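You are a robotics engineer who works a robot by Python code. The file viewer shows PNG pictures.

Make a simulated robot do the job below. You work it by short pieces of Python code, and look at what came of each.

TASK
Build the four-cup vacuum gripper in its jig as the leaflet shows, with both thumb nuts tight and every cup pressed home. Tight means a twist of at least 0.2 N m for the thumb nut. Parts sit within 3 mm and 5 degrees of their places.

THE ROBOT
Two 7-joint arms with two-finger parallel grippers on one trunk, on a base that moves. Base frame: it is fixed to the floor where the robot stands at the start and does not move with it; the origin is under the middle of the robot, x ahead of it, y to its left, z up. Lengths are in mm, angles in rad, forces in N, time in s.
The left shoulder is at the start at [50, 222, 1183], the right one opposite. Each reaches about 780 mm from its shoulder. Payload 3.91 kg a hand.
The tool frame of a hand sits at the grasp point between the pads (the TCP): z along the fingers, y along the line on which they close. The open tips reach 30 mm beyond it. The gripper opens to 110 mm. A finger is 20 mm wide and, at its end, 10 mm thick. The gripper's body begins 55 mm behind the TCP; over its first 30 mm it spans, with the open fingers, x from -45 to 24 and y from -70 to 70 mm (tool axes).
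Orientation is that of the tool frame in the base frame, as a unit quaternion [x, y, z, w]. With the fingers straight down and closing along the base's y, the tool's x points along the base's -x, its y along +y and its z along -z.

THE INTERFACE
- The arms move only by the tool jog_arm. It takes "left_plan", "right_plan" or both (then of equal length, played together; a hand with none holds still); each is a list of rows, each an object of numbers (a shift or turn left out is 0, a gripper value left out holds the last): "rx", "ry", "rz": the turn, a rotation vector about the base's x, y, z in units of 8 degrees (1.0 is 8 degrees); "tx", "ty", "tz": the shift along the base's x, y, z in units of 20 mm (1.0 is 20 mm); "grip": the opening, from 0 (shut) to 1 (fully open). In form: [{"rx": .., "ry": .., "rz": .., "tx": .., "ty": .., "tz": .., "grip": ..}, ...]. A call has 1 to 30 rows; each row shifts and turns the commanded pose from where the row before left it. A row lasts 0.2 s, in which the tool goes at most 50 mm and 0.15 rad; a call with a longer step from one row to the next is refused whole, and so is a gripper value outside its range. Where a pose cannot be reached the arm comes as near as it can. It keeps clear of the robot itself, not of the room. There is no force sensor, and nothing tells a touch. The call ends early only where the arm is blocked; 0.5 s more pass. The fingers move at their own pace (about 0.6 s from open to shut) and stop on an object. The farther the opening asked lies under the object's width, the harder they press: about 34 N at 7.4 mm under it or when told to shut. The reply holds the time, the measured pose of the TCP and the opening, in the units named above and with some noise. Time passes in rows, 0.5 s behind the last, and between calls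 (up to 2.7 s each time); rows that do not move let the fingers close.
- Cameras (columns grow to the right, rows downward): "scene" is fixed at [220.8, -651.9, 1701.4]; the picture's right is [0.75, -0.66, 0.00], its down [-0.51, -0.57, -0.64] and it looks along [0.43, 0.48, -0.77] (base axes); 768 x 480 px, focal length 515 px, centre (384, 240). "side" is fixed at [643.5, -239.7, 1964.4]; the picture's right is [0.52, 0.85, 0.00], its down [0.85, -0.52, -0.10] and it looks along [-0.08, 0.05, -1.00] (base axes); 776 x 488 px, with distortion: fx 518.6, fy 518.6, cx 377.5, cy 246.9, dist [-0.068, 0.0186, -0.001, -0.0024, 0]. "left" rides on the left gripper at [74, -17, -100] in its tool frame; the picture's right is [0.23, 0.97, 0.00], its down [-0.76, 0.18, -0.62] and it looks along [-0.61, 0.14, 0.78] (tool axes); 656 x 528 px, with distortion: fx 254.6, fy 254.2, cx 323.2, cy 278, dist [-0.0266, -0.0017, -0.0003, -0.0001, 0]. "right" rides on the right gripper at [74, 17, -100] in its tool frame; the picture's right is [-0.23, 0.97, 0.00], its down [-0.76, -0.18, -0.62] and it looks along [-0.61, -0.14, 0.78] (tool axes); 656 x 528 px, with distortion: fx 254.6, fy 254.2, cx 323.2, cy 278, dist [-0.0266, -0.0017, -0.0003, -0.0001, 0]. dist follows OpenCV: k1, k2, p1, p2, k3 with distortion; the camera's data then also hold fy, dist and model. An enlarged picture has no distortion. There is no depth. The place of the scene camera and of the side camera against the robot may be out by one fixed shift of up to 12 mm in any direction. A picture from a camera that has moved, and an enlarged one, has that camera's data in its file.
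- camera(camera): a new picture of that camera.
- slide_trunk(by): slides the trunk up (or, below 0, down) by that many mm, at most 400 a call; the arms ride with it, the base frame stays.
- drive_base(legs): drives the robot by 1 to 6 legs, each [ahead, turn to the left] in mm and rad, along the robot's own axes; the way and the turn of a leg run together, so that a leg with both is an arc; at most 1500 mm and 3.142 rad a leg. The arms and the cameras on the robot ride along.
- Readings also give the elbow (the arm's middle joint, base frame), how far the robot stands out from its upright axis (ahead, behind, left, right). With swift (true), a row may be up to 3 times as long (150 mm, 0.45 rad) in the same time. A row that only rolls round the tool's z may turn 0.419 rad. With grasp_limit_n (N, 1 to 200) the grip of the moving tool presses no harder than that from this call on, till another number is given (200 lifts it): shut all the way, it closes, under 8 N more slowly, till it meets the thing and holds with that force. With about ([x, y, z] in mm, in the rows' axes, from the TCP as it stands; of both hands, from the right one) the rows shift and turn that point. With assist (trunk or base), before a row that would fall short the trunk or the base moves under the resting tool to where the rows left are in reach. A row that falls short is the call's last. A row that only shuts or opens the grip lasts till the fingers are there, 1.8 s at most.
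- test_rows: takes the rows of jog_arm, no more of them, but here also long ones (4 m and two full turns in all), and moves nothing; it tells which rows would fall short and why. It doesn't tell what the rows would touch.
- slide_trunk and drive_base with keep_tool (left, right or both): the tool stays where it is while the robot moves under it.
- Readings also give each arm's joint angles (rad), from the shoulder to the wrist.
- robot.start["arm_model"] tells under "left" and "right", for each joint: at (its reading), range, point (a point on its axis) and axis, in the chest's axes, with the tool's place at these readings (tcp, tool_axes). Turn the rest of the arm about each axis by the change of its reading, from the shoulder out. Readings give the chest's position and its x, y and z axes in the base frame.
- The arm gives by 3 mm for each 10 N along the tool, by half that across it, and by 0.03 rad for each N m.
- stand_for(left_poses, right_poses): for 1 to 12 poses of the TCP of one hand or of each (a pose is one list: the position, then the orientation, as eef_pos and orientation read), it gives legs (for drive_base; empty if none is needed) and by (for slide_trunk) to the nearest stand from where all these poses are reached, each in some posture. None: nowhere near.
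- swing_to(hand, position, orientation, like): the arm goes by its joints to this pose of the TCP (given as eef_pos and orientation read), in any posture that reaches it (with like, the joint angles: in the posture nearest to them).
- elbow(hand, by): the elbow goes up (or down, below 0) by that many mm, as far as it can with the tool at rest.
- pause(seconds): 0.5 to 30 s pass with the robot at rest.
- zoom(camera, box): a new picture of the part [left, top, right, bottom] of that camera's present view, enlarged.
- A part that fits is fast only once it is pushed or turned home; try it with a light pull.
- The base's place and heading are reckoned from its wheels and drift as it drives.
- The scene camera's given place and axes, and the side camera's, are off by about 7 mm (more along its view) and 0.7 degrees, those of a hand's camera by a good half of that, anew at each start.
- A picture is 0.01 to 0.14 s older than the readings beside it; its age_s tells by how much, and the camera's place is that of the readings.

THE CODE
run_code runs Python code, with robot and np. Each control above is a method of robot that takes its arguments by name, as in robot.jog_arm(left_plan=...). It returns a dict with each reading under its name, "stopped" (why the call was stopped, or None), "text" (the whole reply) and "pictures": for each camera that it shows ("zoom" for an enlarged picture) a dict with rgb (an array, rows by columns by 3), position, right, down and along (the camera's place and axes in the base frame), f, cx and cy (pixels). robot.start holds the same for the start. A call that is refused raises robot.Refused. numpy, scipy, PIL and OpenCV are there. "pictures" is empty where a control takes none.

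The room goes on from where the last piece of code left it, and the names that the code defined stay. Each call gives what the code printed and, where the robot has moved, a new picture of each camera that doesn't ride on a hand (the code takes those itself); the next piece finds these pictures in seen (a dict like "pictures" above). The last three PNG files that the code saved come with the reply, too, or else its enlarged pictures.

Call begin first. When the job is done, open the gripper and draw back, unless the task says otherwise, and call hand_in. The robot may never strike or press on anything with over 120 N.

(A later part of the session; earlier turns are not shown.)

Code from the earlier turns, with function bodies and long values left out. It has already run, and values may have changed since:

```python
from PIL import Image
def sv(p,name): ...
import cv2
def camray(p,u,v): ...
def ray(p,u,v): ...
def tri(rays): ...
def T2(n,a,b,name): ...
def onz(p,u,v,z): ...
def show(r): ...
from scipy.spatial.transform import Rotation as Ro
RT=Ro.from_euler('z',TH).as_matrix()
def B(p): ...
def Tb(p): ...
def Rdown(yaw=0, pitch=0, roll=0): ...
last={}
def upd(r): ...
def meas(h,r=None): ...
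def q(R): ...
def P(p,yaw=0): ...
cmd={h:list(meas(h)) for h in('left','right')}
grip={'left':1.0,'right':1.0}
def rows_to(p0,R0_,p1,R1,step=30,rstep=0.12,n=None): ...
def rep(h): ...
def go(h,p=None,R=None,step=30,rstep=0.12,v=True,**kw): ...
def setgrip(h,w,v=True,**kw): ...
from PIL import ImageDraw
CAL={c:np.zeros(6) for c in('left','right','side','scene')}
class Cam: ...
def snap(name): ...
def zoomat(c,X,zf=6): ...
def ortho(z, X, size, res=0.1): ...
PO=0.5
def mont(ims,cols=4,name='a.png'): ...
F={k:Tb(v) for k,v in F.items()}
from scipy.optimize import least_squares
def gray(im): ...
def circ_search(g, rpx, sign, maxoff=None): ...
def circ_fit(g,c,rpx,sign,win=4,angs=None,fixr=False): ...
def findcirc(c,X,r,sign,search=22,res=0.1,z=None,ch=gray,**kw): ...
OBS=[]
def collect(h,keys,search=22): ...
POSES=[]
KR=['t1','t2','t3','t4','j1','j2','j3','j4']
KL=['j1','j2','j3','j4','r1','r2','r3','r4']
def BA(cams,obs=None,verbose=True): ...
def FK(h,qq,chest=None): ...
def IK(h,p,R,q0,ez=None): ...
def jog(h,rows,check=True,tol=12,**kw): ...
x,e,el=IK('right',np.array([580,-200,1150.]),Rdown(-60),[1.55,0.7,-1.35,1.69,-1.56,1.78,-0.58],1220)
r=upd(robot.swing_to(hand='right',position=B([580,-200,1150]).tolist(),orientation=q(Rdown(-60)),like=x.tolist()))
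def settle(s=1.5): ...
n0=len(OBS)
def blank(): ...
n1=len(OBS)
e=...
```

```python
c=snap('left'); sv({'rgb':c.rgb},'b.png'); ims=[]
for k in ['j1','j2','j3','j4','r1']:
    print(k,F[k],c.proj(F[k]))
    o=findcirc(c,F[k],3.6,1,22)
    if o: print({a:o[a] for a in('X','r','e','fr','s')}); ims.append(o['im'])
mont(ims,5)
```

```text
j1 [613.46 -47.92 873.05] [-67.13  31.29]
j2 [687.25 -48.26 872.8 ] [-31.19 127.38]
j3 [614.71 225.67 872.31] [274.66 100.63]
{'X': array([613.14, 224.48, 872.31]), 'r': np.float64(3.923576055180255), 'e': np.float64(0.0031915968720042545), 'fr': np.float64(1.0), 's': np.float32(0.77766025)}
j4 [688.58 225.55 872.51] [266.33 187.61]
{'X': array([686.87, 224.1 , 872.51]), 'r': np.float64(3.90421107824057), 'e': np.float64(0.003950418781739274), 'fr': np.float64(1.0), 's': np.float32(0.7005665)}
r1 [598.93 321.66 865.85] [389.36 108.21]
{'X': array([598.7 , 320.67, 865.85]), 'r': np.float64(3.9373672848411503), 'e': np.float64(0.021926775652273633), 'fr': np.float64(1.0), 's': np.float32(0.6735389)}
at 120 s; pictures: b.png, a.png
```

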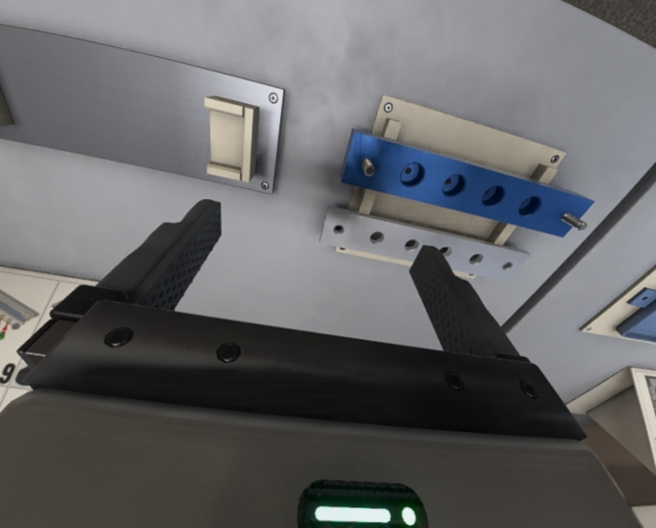

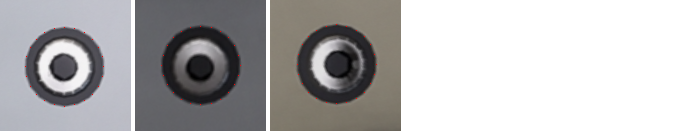

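```python
def collect(h,keys,search=8):
    c=snap(h); out=[]
    for k in keys:
        u,v=c.proj(F[k])
        if not(15<u<640 and 10<v<330): continue
        if ((F[k]-c.pose()[0])@c.pose()[1])[2]<50 or np.linalg.norm(F[k]-c.pose()[0])>420: continue
        o=findcirc(c,F[k],3.9,1,search)
        if o and o['s']>0.42 and o['fr']>0.7 and abs(o['r']-3.9)<0.3:
            o['k']=k;o['pose']=len(POSES); OBS.append(o); out.append(k)
    POSES.append((h,c)); print(h,len(POSES)-1,out); return c
PK=[]
for p,R_ in [([680,210,1000],Rdown(0)),([650,230,1000],Rdown(90)),([650,120,1000],Rdown(90)),([660,120,1040],Rdown(0)),([650,120,1000],Rdown(-90)),([650,200,1000],Rdown(-90))]:
    try: go('left',p,R_,v=False)
    except RuntimeError as e: print(e); continue
    settle(); c=collect('left',KL); PK.append((zoomat(c,[651,202,890],3),zoomat(c,[651,-24,890],4)))
BA(['left'],OBS[n1:],False)
for zz in (895,):
    mont([ortho(z[0],[651,202,zz],80,0.2) for z in PK if z[0]],3)
```

```text
left 35 ['j3', 'j4', 'r1']
left 36 ['j3', 'j4', 'r1', 'r4']
left 37 ['j3', 'j4']
left 38 ['j1', 'j3', 'r1']
left 39 ['j1', 'j2', 'j4']
left 40 ['j3', 'j4']
left [-0.53  2.08  5.8 ] [ 0.48 -0.12  0.33] sd [0.73 0.84 0.5  0.28 0.24 0.18]
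j1 [612.04 -48.87 871.53] [0.45 1.77 2.24]
j3 [613.64 226.12 870.89] [0.31 0.34 1.1 ]
j4 [687.78 225.4  871.14] [0.33 0.36 1.21]
r1 [599.08 321.71 865.93] [0.26 0.27 0.88]
r2 [599.63 496.34 864.84] [0.37 0.88 1.25]
r3 [743.46 493.8  866.74] [0.64 1.72 1.8 ]
r4 [743.04 321.04 866.43] [0.36 0.41 1.01]
rms 0.6904076060170233
at 142 s; pictures: scene, side, a.png
```

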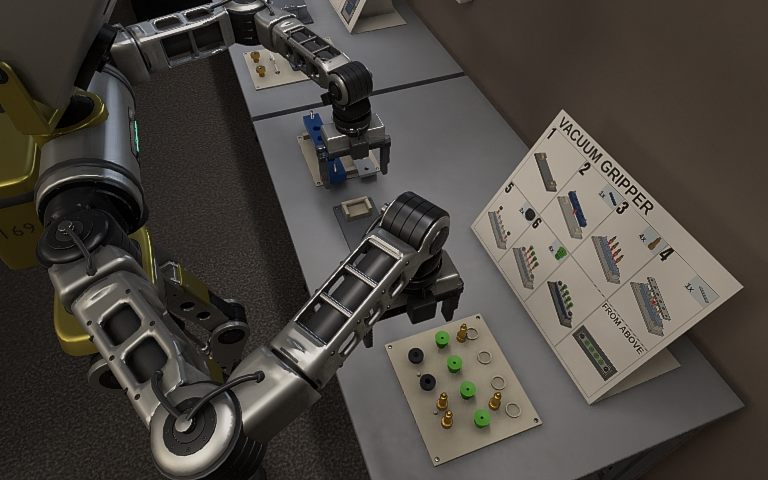

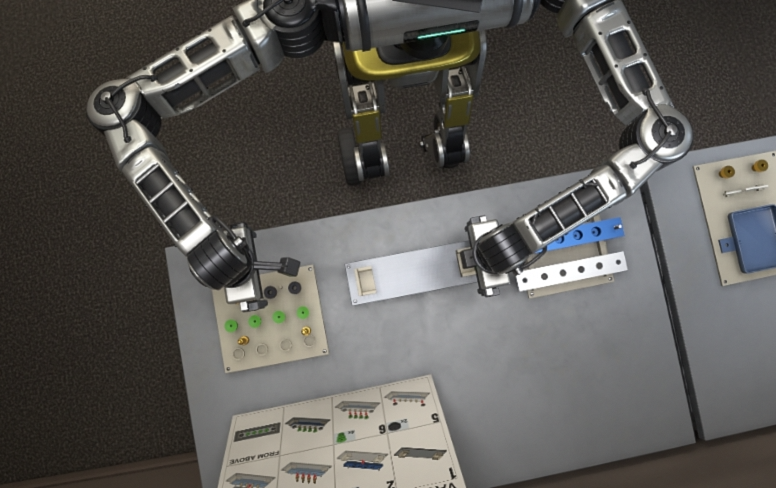

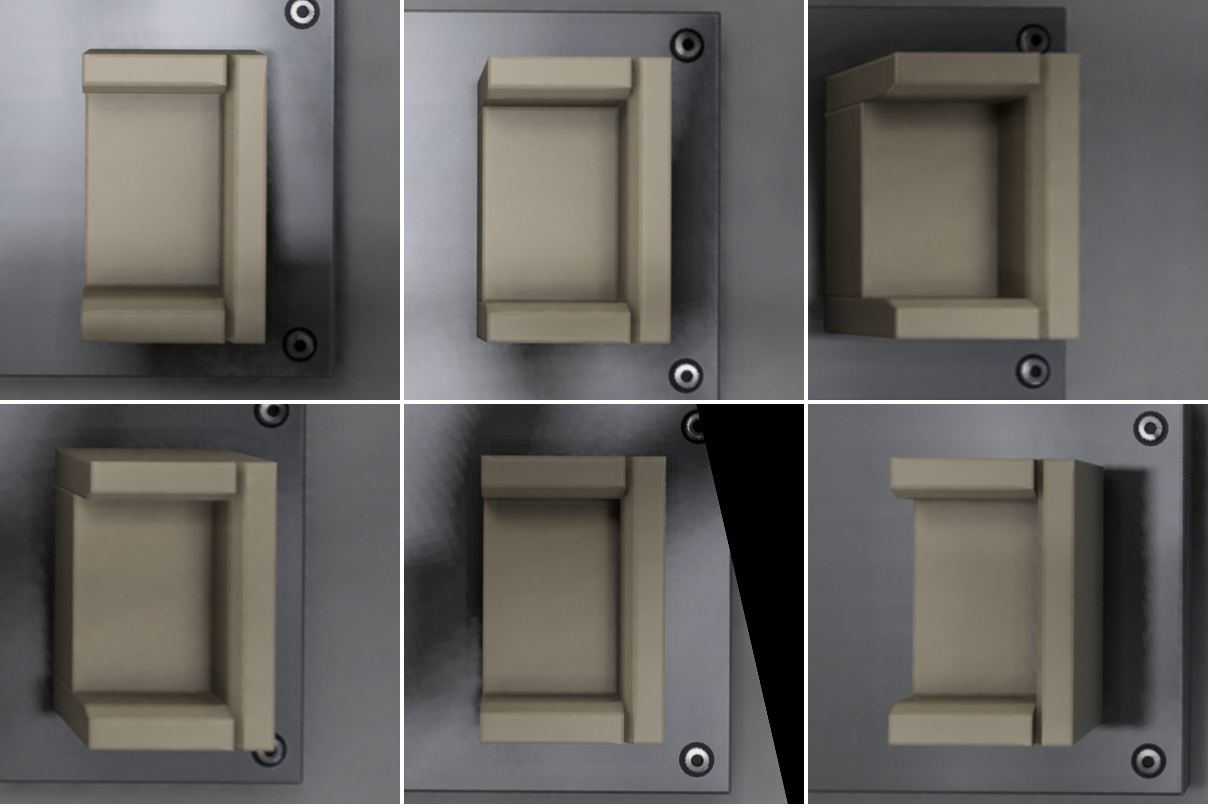

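```python
F['j1']=np.array([612.6,-48.2,871.5]);F['j2']=np.array([686.6,-48.5,871.5])
def big(c,X,su,sv_,zf=3):
    # tiles covering a rectangle on the plane
    pts=[[X[0]+a,X[1]+b,X[2]] for a in np.linspace(-su/2,su/2,max(2,int(su/30)+1)) for b in np.linspace(-sv_/2,sv_/2,max(2,int(sv_/30)+1))]
    tiles=[]
    for p in pts:
        if any(inside(t,p,50) for t in tiles): continue
        z=zoomat(c,p,zf)
        if z: tiles.append(z)
    return tiles
def inside(z,p,m=0):
    u,v=z.proj(p); H,W=z.rgb.shape[:2]; return m<u<W-m and m<v<H-m
def orthoT(tiles,X,size,res=0.2):
    su,sv_=size
    a=(np.arange(int(su/res))-(int(su/res)-1)/2)*res; b=(np.arange(int(sv_/res))-(int(sv_/res)-1)/2)*res
    U,V=np.meshgrid(X[0]+a,X[1]+b,indexing='ij'); Pp=np.stack([U,V,np.full_like(U,X[2])],-1)
    out=np.zeros(U.shape+(3,),np.uint8); best=np.zeros(U.shape)
    for z in tiles:
        px=z.proj(Pp).astype(np.float32)-PO; H,W=z.rgb.shape[:2]
        m=np.minimum(np.minimum(px[...,0],W-1-px[...,0]),np.minimum(px[...,1],H-1-px[...,1]))
        im=cv2.remap(z.rgb,px[...,0],px[...,1],cv2.INTER_LINEAR); k=m>best; out[k]=im[k]; best[k]=m[k]
    return out
def grid(im,X,res,step=10):
    im=Image.fromarray(im.copy()); d=ImageDraw.Draw(im); W,H=im.size
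    for v in range(int((X[1]-W*res/2)//step+1)*step,int(X[1]+W*res/2)+1,step):
        x=(v-X[1])/res+(W-1)/2; d.line([x,0,x,6],fill=(255,0,0)); d.text((x+2,2),str(v),fill=(255,255,0))
    for u in range(int((X[0]-H*res/2)//step+1)*step,int(X[0]+H*res/2)+1,step):
        y=(u-X[0])/res+(H-1)/2; d.line([0,y,6,y],fill=(255,0,0)); d.text((8,y-5),str(u),fill=(255,255,0))
    return np.array(im)
BV=[]
for p,R_ in [([690,400,1020],Rdown(0)),([640,408,1020],Rdown(0)),([650,408,1010],Rdown(-90))]:
    go('left',p,R_,v=False); settle(); c=collect('left',KL); BV.append(big(c,[675,408,902],130,260))
mont([grid(orthoT(t,[675,408,902],(130,270),0.25),[675,408,902],.25) for t in BV],1)
```

```text
left 41 ['j3', 'j4', 'r1', 'r2']
left 42 ['j3', 'j4', 'r1', 'r2']
left 43 ['j3', 'j4', 'r1', 'r2']
at 154 s; pictures: scene, side, a.png
```

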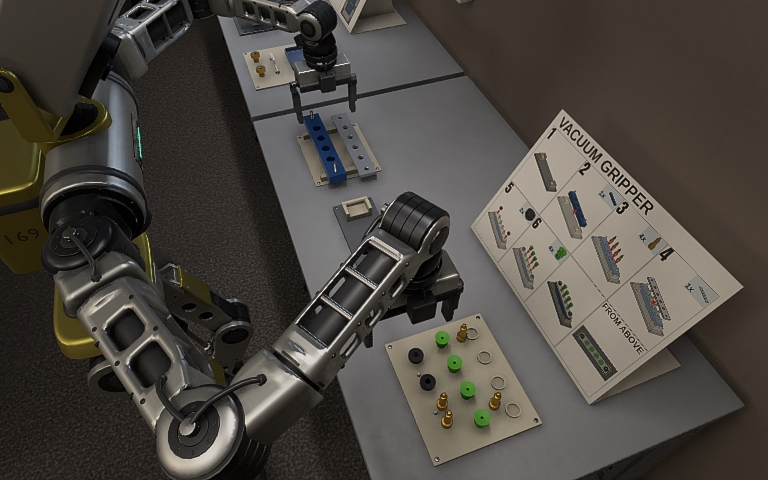

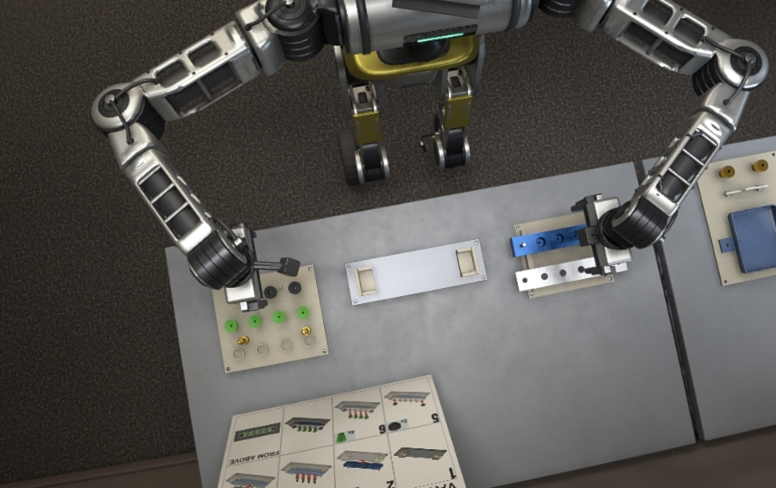

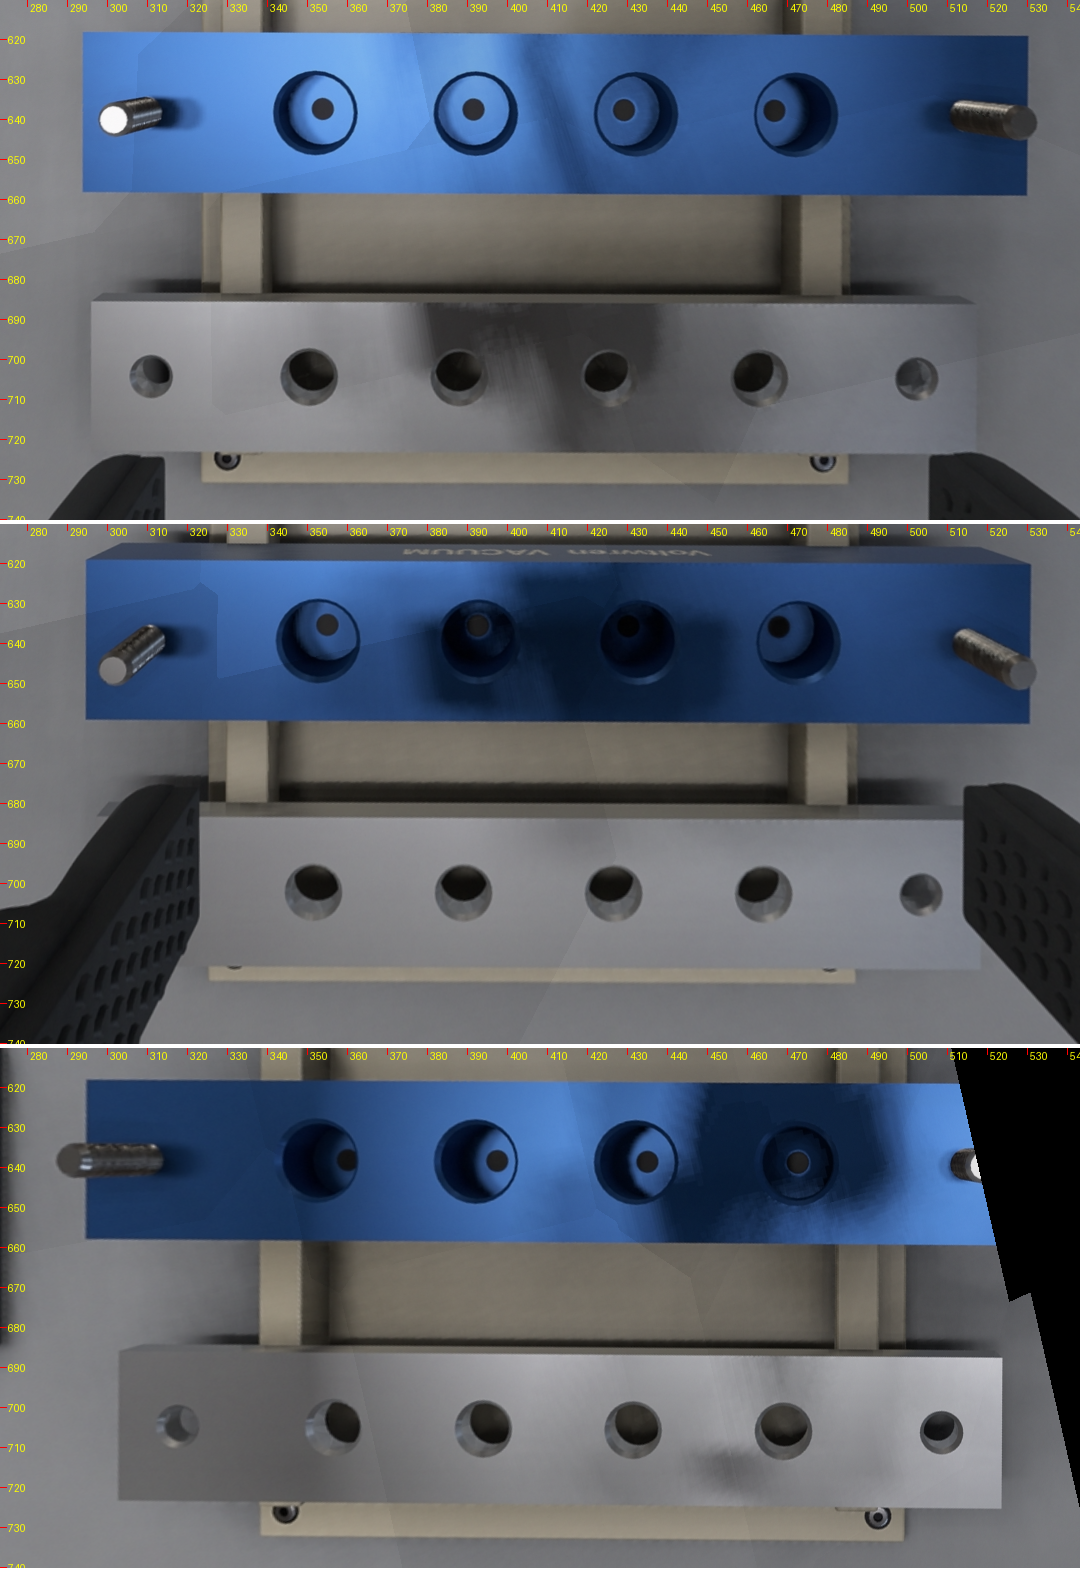

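```python
def toolpose(h):
    p,R=meas(h); return Tb(p),RT.T@R
def drawl(z,segs,col=(255,0,0),im=None):
    im=z.rgb.copy() if im is None else im
    for s in segs:
        px=z.proj(np.array(s,float))-PO
        cv2.polylines(im,[np.round(px*16).astype(np.int32)],False,col,1,cv2.LINE_AA,4)
    return im
def fingers(h,w=None):
    p,R=toolpose(h); w=last[h+'_grip_width'] if w is None else w; segs=[]
    for s in(-1,1):
        y=s*w/2
        segs.append([p+R@np.array(a) for a in([10,y,-10],[10,y,30],[-10,y,30],[-10,y,-10])])
        segs.append([p+R@np.array(a) for a in([10,y,30],[10,y+s*10,30],[10,y+s*10,10])])
    return segs
go('left',[639,412,1000],Rdown(-90)); ims=[]
for w in(60,20,0):
    setgrip('left',w); settle(1); c=snap('left'); p,R=toolpose('left')
    z=zoomat(c,p+R@[0,0,20],3.5); ims.append(drawl(z,fingers('left')))
mont(ims,2)
```

```text
left T[640.29 411.08 998.8 ] err[ 1.29 -0.92 -1.2 ] rerr[-0.06 -0.09  0.19] w=109.9 q=[1.641, 0.916, -1.639, 1.782, 1.609, -1.55, -0.698] t=154.1
left T[640.4 410.8 998.7] err[ 1.4 -1.2 -1.3] rerr[-0.06 -0.09  0.19] w=60.2 q=[1.641, 0.915, -1.639, 1.78, 1.609, -1.55, -0.698] t=154.9
left T[640.46 410.93 998.8 ] err[ 1.46 -1.07 -1.2 ] rerr[-0.06 -0.09  0.19] w=20.1 q=[1.641, 0.915, -1.639, 1.78, 1.609, -1.55, -0.698] t=156.5
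left T[640.46 410.93 998.8 ] err[ 1.46 -1.07 -1.2 ] rerr[-0.06 -0.09  0.19] w=0.0 q=[1.641, 0.915, -1.639, 1.78, 1.609, -1.55, -0.698] t=158.1
at 159 s; pictures: scene, side, a.png
```

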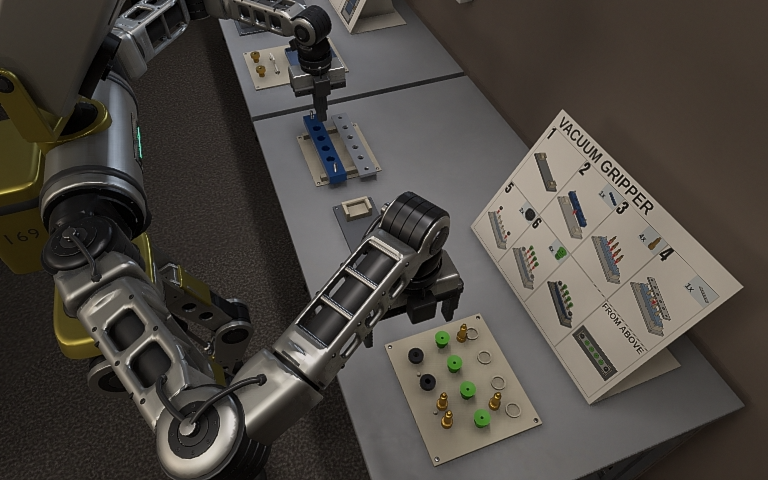

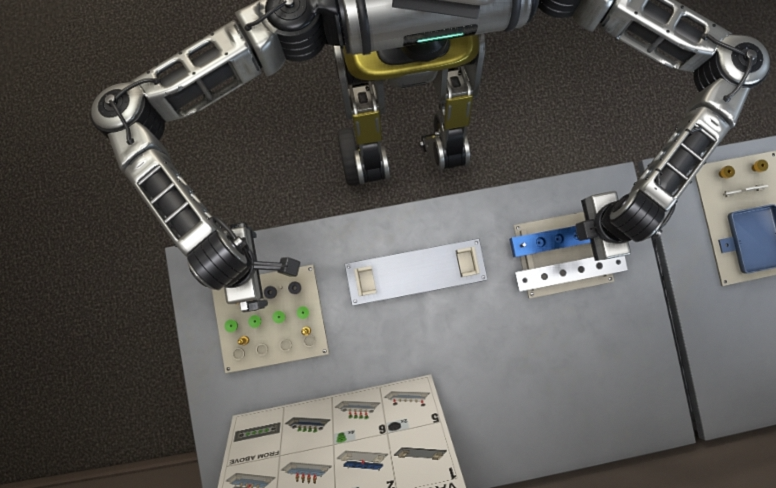

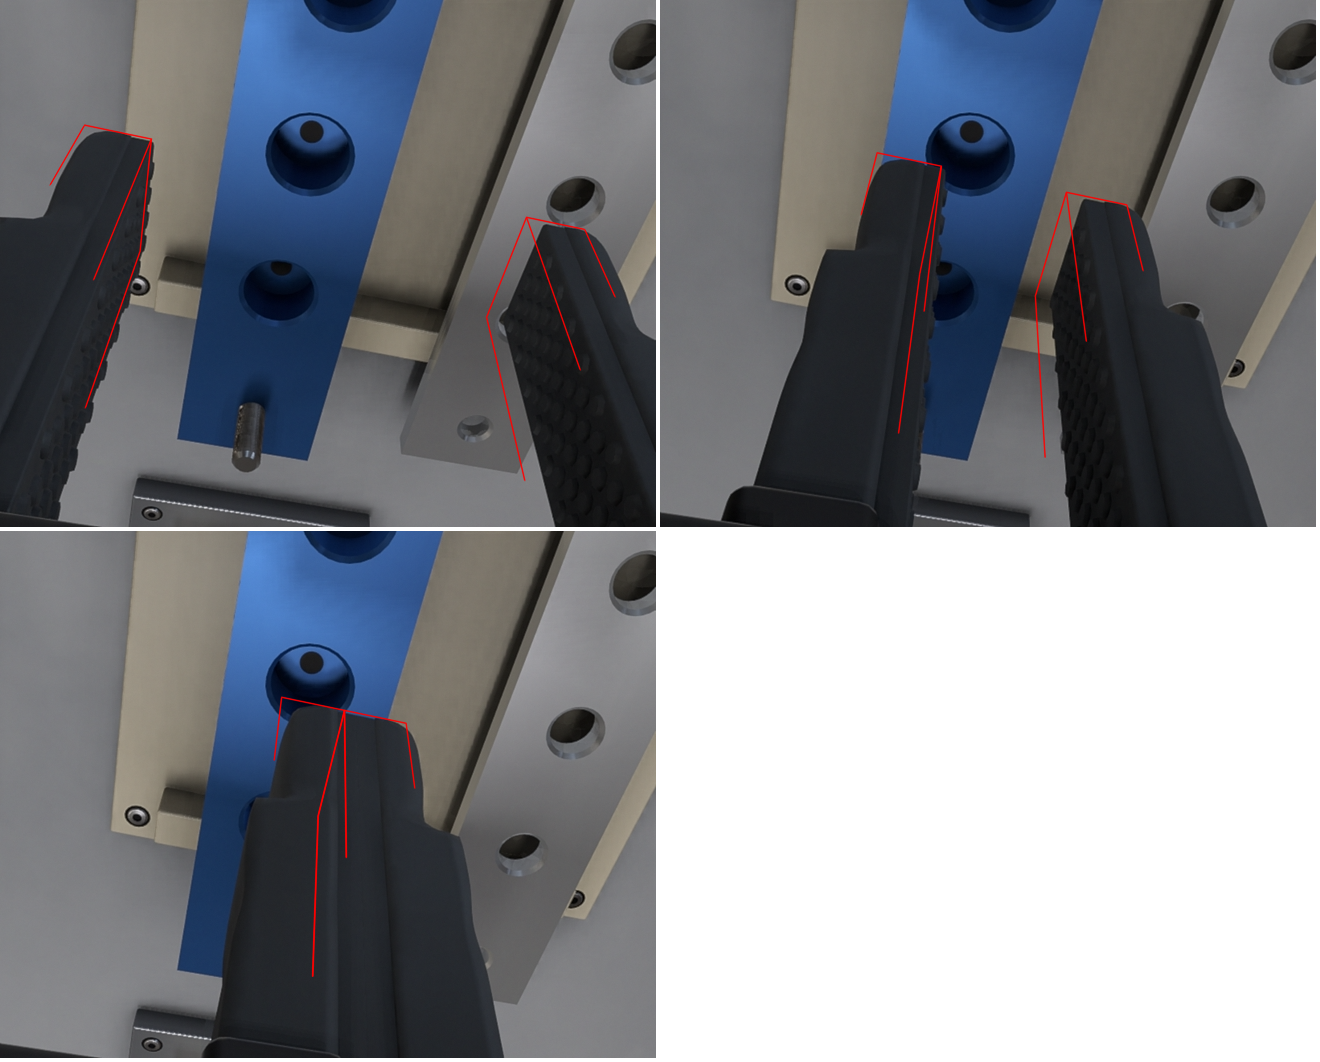

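```python
def plane(z,O,ex,ey,xr,yr,res=0.1):
    a=np.arange(xr[0],xr[1],res); b=np.arange(yr[0],yr[1],res); A,Bb=np.meshgrid(a,b)
    Pp=np.array(O)+A[...,None]*np.array(ex)+Bb[...,None]*np.array(ey)
    px=z.proj(Pp).astype(np.float32)-PO
    return cv2.remap(z.rgb,px[...,0],px[...,1],cv2.INTER_LINEAR)
def gam(im,g=0.5): return (255*(im/255.)**g).astype(np.uint8)
def ticks(im,xr,yr,res,step=5):
    im=Image.fromarray(im.copy()); d=ImageDraw.Draw(im)
    for x in range(int(np.ceil(xr[0]/step))*step,int(xr[1])+1,step):
        X=(x-xr[0])/res; d.line([X,0,X,8],fill=(255,0,0)); d.text((X+2,6),str(x),fill=(255,255,0))
    for y in range(int(np.ceil(yr[0]/step))*step,int(yr[1])+1,step):
        Y=(y-yr[0])/res; d.line([0,Y,8,Y],fill=(255,0,0)); d.text((10,Y-5),str(y),fill=(255,255,0))
    return np.array(im)
ims=[];FZ={}
for h in('left','right'):
    setgrip(h,12,v=False); settle(1); c=snap(h); p,R=toolpose(h)
    z=zoomat(c,p+R@[10,0,15],4.5); FZ[h]=(z,p,R)
    im=gam(plane(z,p+R@[10,0,0],R[:,1],R[:,2],(-30,30),(-15,40)),0.45); im[:,300]=(255,0,0)
    ims.append(ticks(im,(-30,30),(-15,40),.1)); print(last[h+'_grip_width'])
mont(ims,2)
```

```text
12.0
12.5
at 163 s; pictures: scene, side, a.png
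```

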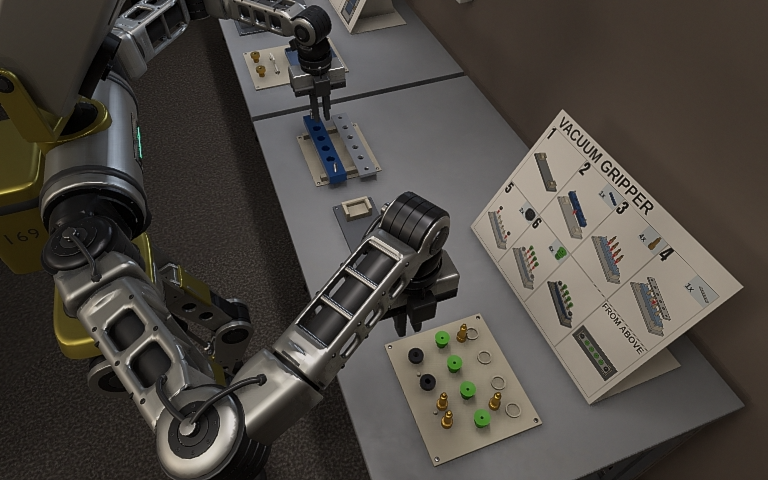

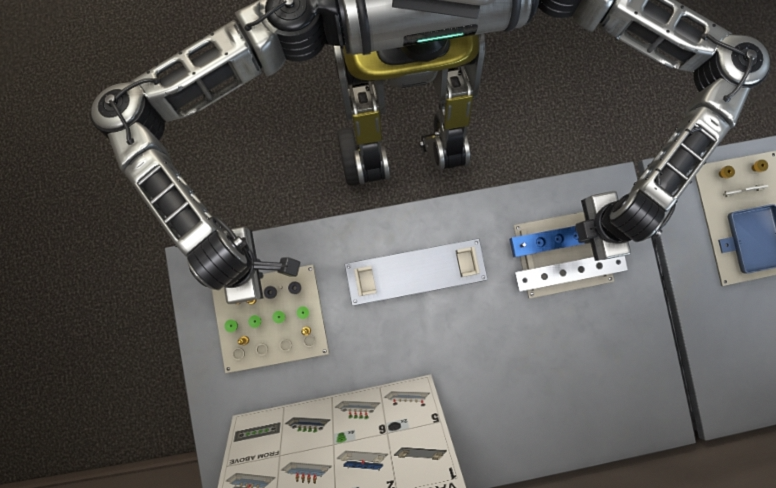

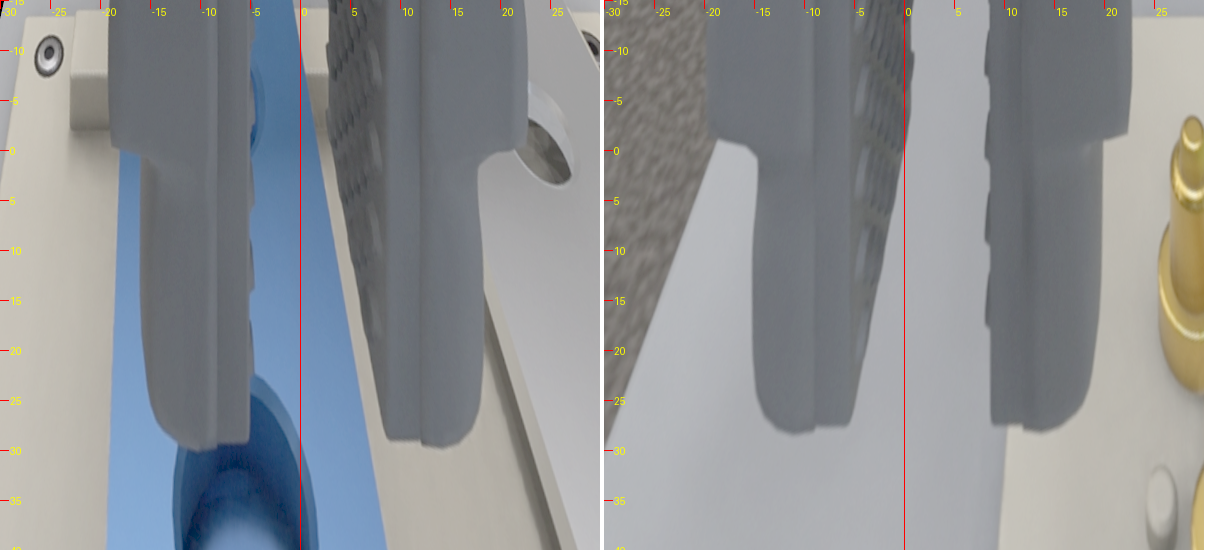

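```python
GC={'left':np.array([0,1.8,0]),'right':np.array([0,1.5,0])}
def fine(h,p,R,n=4,tol=0.3,rtol=0.15,v=True):
    for i in range(n):
        pm,Rm=meas(h); e=B(p)-pm; re=Ro.from_matrix(R@Rm.T).as_rotvec()
        if np.linalg.norm(e)<tol and np.degrees(np.linalg.norm(re))<rtol: break
        jog(h,rows_to(cmd[h][0],cmd[h][1],cmd[h][0]+e,Ro.from_rotvec(re).as_matrix()@cmd[h][1])+[{}]*2 )
    if v: print('fine',Tb(meas(h)[0])-np.array(p),np.degrees(Tb(Ro.from_matrix(meas(h)[1]@R.T).as_rotvec())),i,'w',last[h+'_grip_width'])
def blue(im): return im[...,2].astype(np.float32)
setgrip('right',110,v=False)
setgrip('left',56,v=False)
Rb=Rdown(-90.3)
go('left',[637.3,412,950],Rb,step=15); fine('left',[637.3,412,950],Rb); settle(1)
c=snap('left'); ims=[]
for v_ in(352,392,432,472):
    o=findcirc(c,[639,v_,902],10.5,1,5,ch=blue); print(o['X'],o['r'],o['e'],o['fr']); ims.append(o['im'])
mont(ims,4); print(rep('left')); sv({'rgb':c.rgb},'b.png')
```

```text
left T[640.05 410.88 947.9 ] err[ 2.75 -1.12 -2.1 ] rerr[-0.03  0.16 -0.08] w=55.8 q=[1.539, 0.911, -1.672, 1.777, 1.527, -1.454, -0.702] t=165.5
fine [-0.63 -0.7   1.1 ] [-0.22 -0.12  0.33] 3 w 55.8
[638.89 351.97 902.  ] 10.456844212701913 0.08480768492978968 0.4777777777777778
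[639.1  391.91 902.  ] 10.534732119751961 0.02301732442864406 0.7111111111111111
[639.28 431.9  902.  ] 10.558594689896282 0.02171474760983614 0.6111111111111112
[639.5  471.89 902.  ] 10.577058842421645 0.02458914407218984 0.8666666666666667
left T[636.73 411.43 951.1 ] err[ 1.28 -0.22 -0.4 ] rerr[-0.09  0.07  0.24] w=55.8 q=[1.539, 0.922, -1.665, 1.792, 1.527, -1.454, -0.689] t=169.4
at 169 s; pictures: scene, side, a.png, b.png
```

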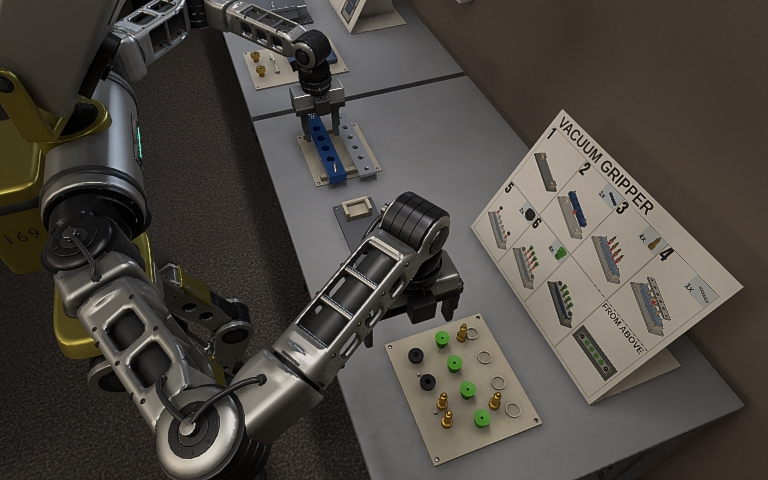

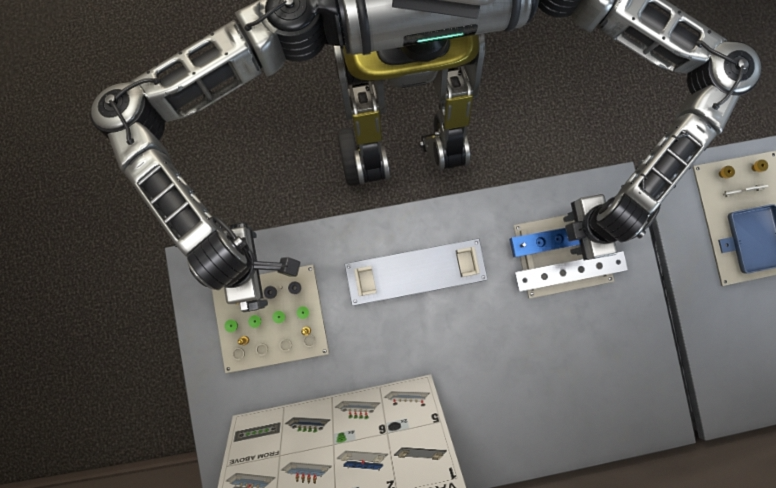

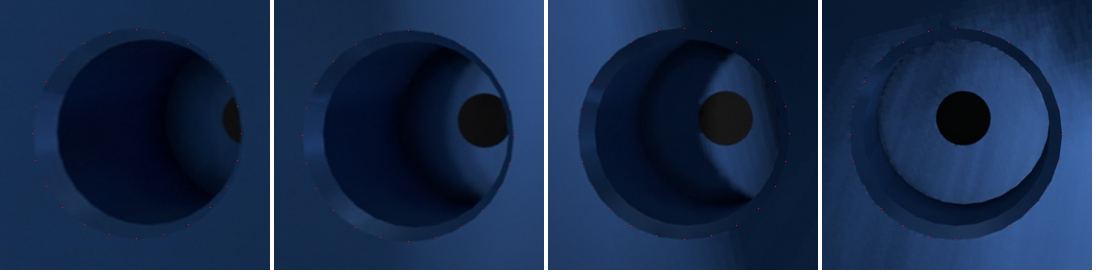

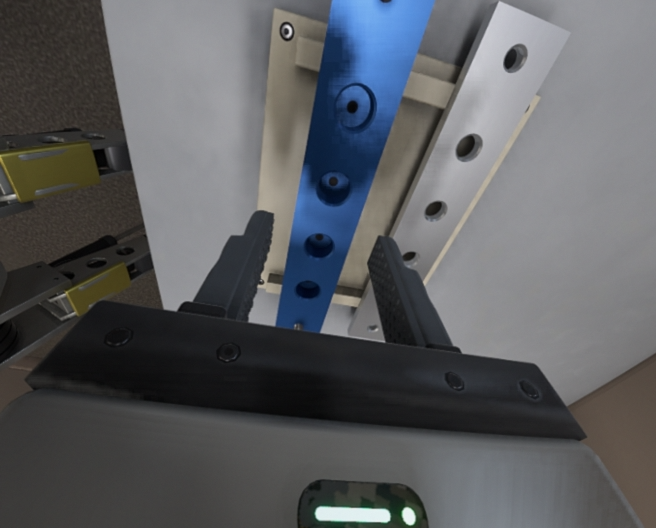

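```python
def rel(h,d,step=15,v=True,**kw):
    r=jog(h,rows_to(cmd[h][0],cmd[h][1],cmd[h][0]+B(d),cmd[h][1],step),**kw)
    if v: print(rep(h))
    return r
rel('left',[0.3,0.5,-37],10); settle(0.5); print(rep('left'))
c=snap('left'); sv({'rgb':c.rgb},'b.png')
setgrip('left',0); settle(0.5); print(rep('left'))
c=snap('left'); sv({'rgb':c.rgb},'c.png')
```

```text
left T[636.8  411.24 913.6 ] err[ 1.05 -0.91 -0.9 ] rerr[-0.12  0.22  0.15] w=55.8 q=[1.475, 0.904, -1.712, 1.765, 1.47, -1.365, -0.691] t=170.7
left T[636.73 411.43 914.1 ] err[ 0.98 -0.72 -0.4 ] rerr[-0.09  0.07  0.24] w=55.8 q=[1.475, 0.906, -1.712, 1.765, 1.471, -1.365, -0.691] t=171.2
left T[637.85 410.46 913.4 ] err[ 2.1  -1.68 -1.1 ] rerr[-0.09  0.07  0.24] w=39.7 q=[1.475, 0.906, -1.712, 1.765, 1.47, -1.365, -0.691] t=172.1
left T[637.85 410.46 913.4 ] err[ 2.1  -1.68 -1.1 ] rerr[-0.09  0.07  0.24] w=39.7 q=[1.475, 0.906, -1.712, 1.765, 1.47, -1.365, -0.689] t=172.6
at 173 s; pictures: scene, side, b.png, c.png
```

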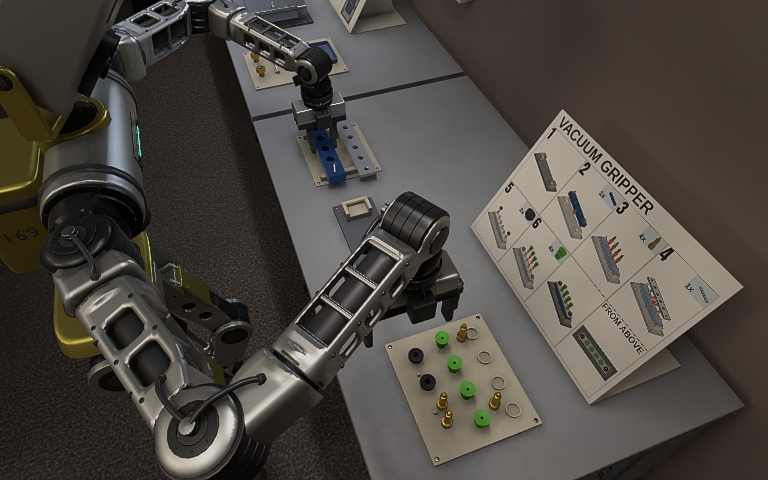

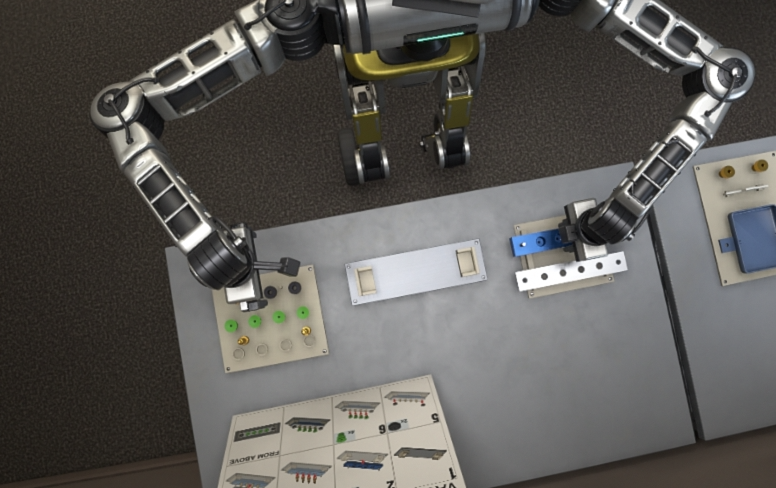

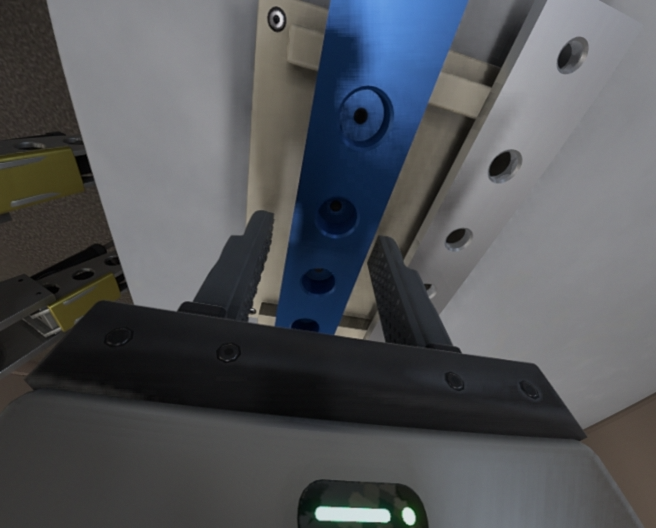

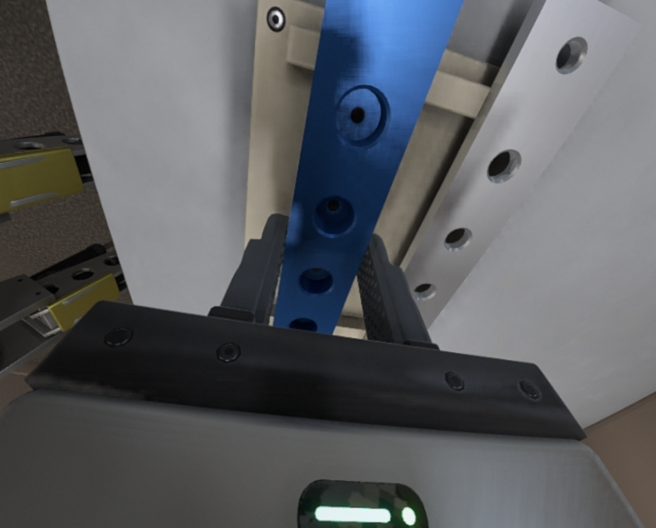

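```python
def totool(h,X): p,R=toolpose(h); return (np.array(X)-p)@R
def fromtool(h,x): p,R=toolpose(h); return p+np.array(x)@R.T
BT=[totool('left',[639.2+0.005*d,411.9+d,902]) for d in(-60,-20,20,60)]
rel('left',[0,0,15],5); rel('left',[0,0,65],15)
go('left',[648.5,125,992],Rb,step=20); settle(1.5)
def barmeas():
    c=snap('left'); out=[]
    for b in BT[1:]:
        o=findcirc(c,fromtool('left',b),10.5,1,3,ch=blue); out.append(o); print('bore',o['X'],totool('left',o['X']),round(o['r'],2),round(o['fr'],2))
    return c,out
c,out=barmeas()
for k in('j1','j2','j3','j4'):
    o=findcirc(c,F[k],3.9,1,5)
    if o: print(k,o['X'],o['r'],o['s'],o['fr'])
sv({'rgb':c.rgb},'c.png')
```

```text
left T[638.17 410.48 928.5 ] err[ 2.41 -1.67 -1.  ] rerr[-0.09  0.07  0.24] w=39.7 q=[1.497, 0.911, -1.695, 1.777, 1.491, -1.396, -0.689] t=173.5
left T[637.22 410.43 994.2 ] err[ 1.46 -1.71 -0.3 ] rerr[-0.09  0.07  0.24] w=39.7 q=[1.602, 0.927, -1.614, 1.801, 1.587, -1.543, -0.689] t=175.0
left T[651.17 121.71 990.5 ] err[ 2.67 -3.29 -1.5 ] rerr[-0.22 -0.12 -0.24] w=39.7 q=[1.613, 0.054, -1.635, 1.3, 1.627, -1.518, -0.328] t=178.5
bore [649.49 105.14 978.25] [-18.54  -0.53  11.48] 10.55 0.38
bore [652.59 145.03 978.34] [21.38  2.21 11.32] 10.58 0.2
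bore [652.35 182.42 978.43] [58.77  1.61 11.17] 10.5 0.22
j1 [617.23 -47.63 871.5 ] 3.869639070125025 0.1741039 0.26666666666666666
j2 [689.25 -45.03 871.5 ] 3.9351607538542015 0.066547245 0.4444444444444444
j3 [613.33 226.32 870.89] 3.9778681973018233 0.5115445 0.6666666666666666
j4 [688.52 225.98 871.14] 3.87365882758435 0.12924674 0.25555555555555554
at 180 s; pictures: scene, side, c.png
```

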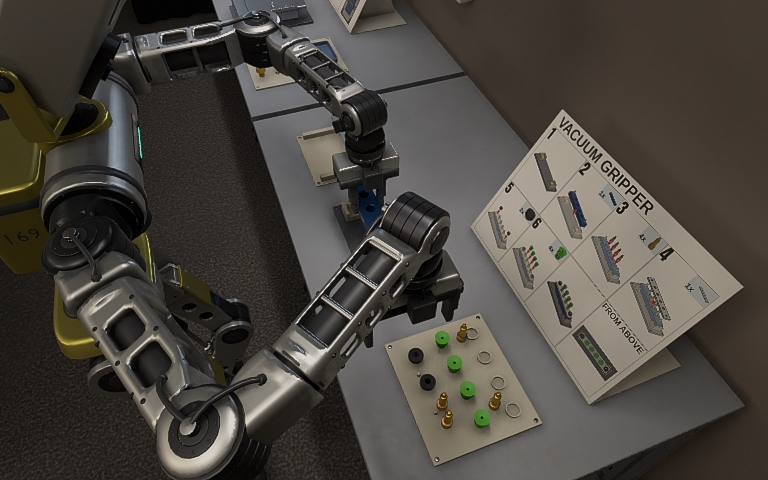

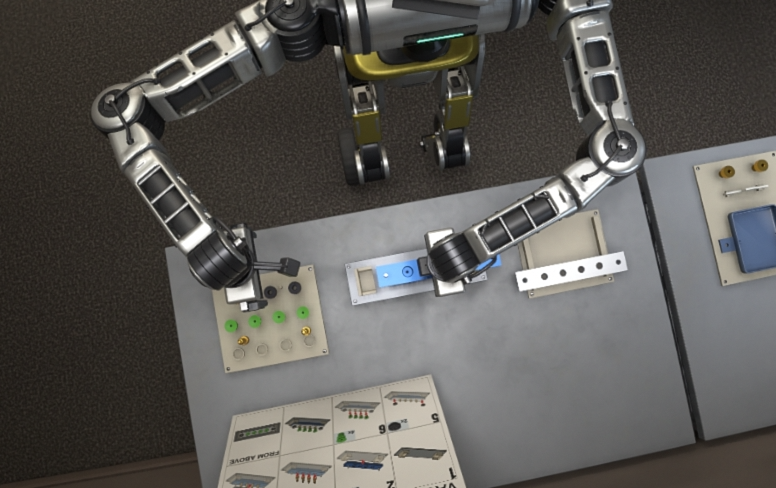

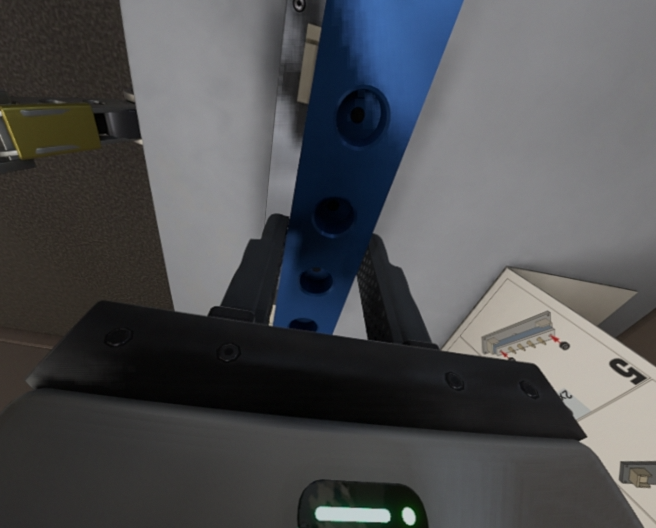

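```python
go('right',[470,-260,1050],Rdown(-60))
JO=np.array([650.4,88.7,871.5]); JY=-0.29; RJ=Ro.from_euler('z',JY,degrees=True).as_matrix()
def J(a,b,z=0): return JO+RJ@np.array([a,b,z],float)
def toJ(X): return (np.array(X)-JO)@RJ
for k,(a,b) in dict(j1=(-37,-137),j2=(37,-137),j3=(-37,137),j4=(37,137)).items(): F[k]=J(a,b)
for k,val in dict(t1=[601.6,-333.5,867.5],t2=[602.6,-129.5,867.5],t3=[776.8,-130.3,867.5],t4=[775.8,-334.3,867.5],r1=[599,321.5,866.5],r2=[599.8,494.5,866.5],r3=[743.8,493.8,866.5],r4=[743,320.9,866.5]).items(): F[k]=np.array(val)
go('left',[648.5,200,1000],Rb,step=20); settle(1)
FO={'side':[], 'scene':[]}
def fixobs(name,keys,search=20):
    c=snap(name); ims=[]
    for k in keys:
        o=findcirc(c,F[k],3.9,1,search)
        if o and o['s']>0.4 and o['fr']>0.6: o['k']=k; FO[name].append(o); ims.append(o['im']); print(name,k,o['X']-F[k],round(o['r'],2),round(o['s'],2))
    return ims
def pnp(name):
    ob=FO[name]
    def res(x):
        c=x*[1,1,1,.01,.01,.01]
        return np.r_[np.concatenate([(o['cam'].proj(F[o['k']],c)-o['px'])/o['cam'].f*1000*(3 if o['k'][0]=='j' else 1) for o in ob]),x[:3]/15*.5,x[3:]/1.5*.5]
    s=least_squares(res,np.zeros(6)); CAL[name]=s.x*[1,1,1,.01,.01,.01]; print(name,s.x,[(o['k'],(o['cam'].onz(*o['px'],F[o['k']][2])-F[o['k']])[:2].round(2).tolist()) for o in ob])
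ims=fixobs('side',list(F))+fixobs('scene',list(F),28)
pnp('side');pnp('scene'); mont(ims,10)
```

```text
right T[ 470.43 -259.21 1049.  ] err[ 0.43  0.79 -1.  ] rerr[ 0.29 -0.22  0.05] w=109.4 q=[1.599, 1.766, -1.386, 2.133, -1.459, 1.747, -1.728] t=181.4
left T[650.47 198.43 998.7 ] err[ 1.97 -1.57 -1.3 ] rerr[-0.09  0.07 -0.24] w=39.7 q=[1.62, 0.297, -1.613, 1.511, 1.62, -1.545, -0.358] t=182.6
side t1 [1.12 5.22 0.  ] 3.9 0.98
side t2 [-0.59  6.42  0.  ] 3.92 0.95
side t3 [0.45 7.72 0.  ] 3.91 0.93
side t4 [2.02 6.48 0.  ] 3.91 0.96
side j1 [-0.79  6.71  0.  ] 3.91 0.94
side j2 [-0.36  7.23  0.  ] 3.91 0.92
side r3 [-4.02 11.96  0.  ] 3.9 0.92
side r4 [-2.6   9.84  0.  ] 3.92 0.91
scene t1 [ 3.94 11.4   0.  ] 3.98 0.96
scene t2 [ 3.95 14.38  0.  ] 3.94 0.94
scene t3 [ 6.3  14.36  0.  ] 3.93 0.94
scene t4 [ 6.28 11.36  0.  ] 3.95 0.95
scene j1 [ 3.99 13.95  0.  ] 3.94 0.9
scene j2 [ 4.9  13.99  0.  ] 3.94 0.9
scene j3 [ 3.98 17.42  0.  ] 3.94 0.83
scene r1 [ 4.14 17.98  0.  ] 3.92 0.92
scene r2 [ 4.21 21.01  0.  ] 3.92 0.94
scene r4 [ 5.76 17.94  0.  ] 3.92 0.9
side [-3.48  0.18  6.52 -0.23 -0.28  0.74] [('t1', [-0.08, -0.09]), ('t2', [-0.29, 0.2]), ('t3', [-0.2, 0.24]), ('t4', [-0.01, -0.14]), ('j1', [0.04, -0.0]), ('j2', [0.04, -0.01]), ('r3', [-0.18, 0.26]), ('r4', [0.04, -0.35])]
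scene [ 2.53 10.35  0.62 -0.23 -0.13  0.17] [('t1', [-0.07, 0.28]), ('t2', [-0.04, 1.17]), ('t3', [0.39, 0.85]), ('t4', [0.41, 0.06]), ('j1', [-0.09, -0.15]), ('j2', [0.0, -0.26]), ('j3', [-0.08, 0.19]), ('r1', [0.25, -0.29]), ('r2', [0.34, 0.6]), ('r4', [0.2, -0.79])]
at 184 s; pictures: scene, side, a.png
```

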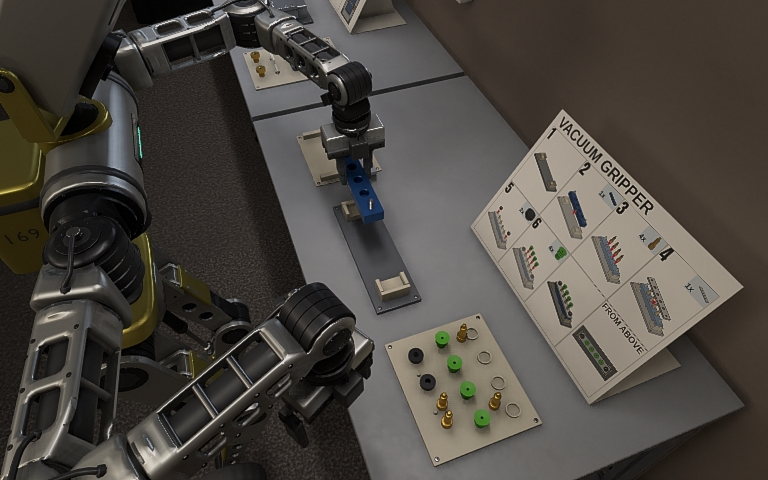

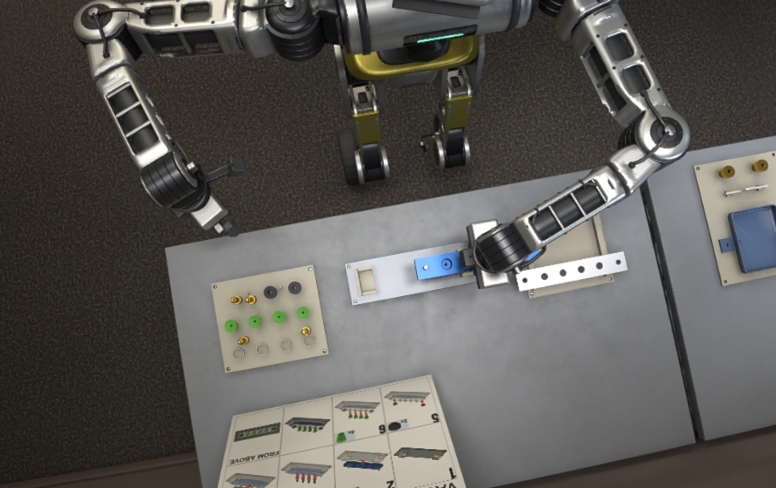

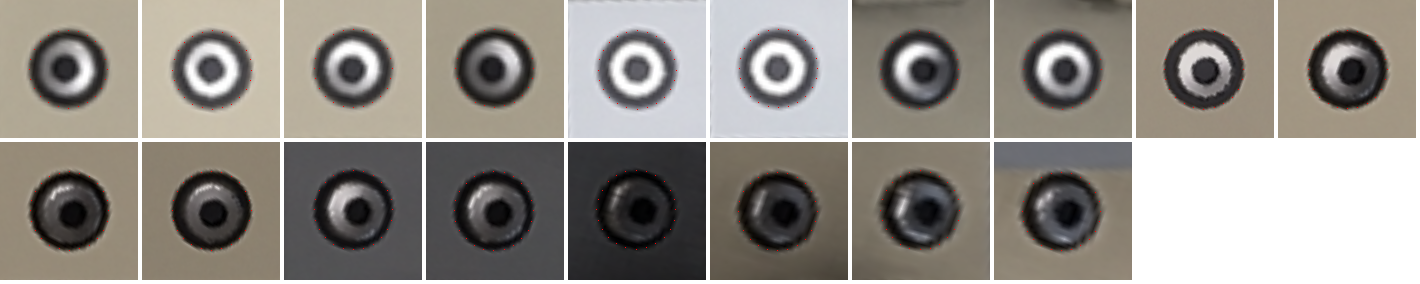

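```python
for k in('t1','t2','t3','t4'): F[k][2]=866.6
pnp('side');pnp('scene')
def rect(a0,a1,b0,b1,z,fr=J): return [fr(a0,b0,z),fr(a1,b0,z),fr(a1,b1,z),fr(a0,b1,z),fr(a0,b0,z)]
cs=snap('side'); cc=snap('scene')
zs=zoomat(cs,J(0,-112,20),8); zc=zoomat(cc,J(0,-112,20),8)
ims=[]
for zz in(24,14):
  for z in(zs,zc):
    ims.append(ticks(plane(z,J(0,0,zz),RJ[:,1],RJ[:,0],(-140,-80),(-35,35)),(-140,-80),(-35,35),.1))
mont(ims,2)
```

```text
side [-4.76  0.44  6.99 -0.21 -0.16  0.73] [('t1', [-0.09, -0.11]), ('t2', [-0.32, 0.16]), ('t3', [-0.2, 0.19]), ('t4', [-0.02, -0.16]), ('j1', [0.07, 0.0]), ('j2', [0.02, -0.0]), ('r3', [-0.19, 0.29]), ('r4', [0.02, -0.39])]
scene [ 3.23  9.99  0.37 -0.26 -0.2   0.25] [('t1', [-0.03, 0.39]), ('t2', [0.06, 1.56]), ('t3', [0.65, 1.1]), ('t4', [0.61, 0.07]), ('j1', [-0.14, -0.19]), ('j2', [-0.05, -0.37]), ('j3', [-0.06, 0.24]), ('r1', [0.29, -0.2]), ('r2', [0.43, 0.74]), ('r4', [0.23, -0.91])]
at 184 s; pictures: a.png
```

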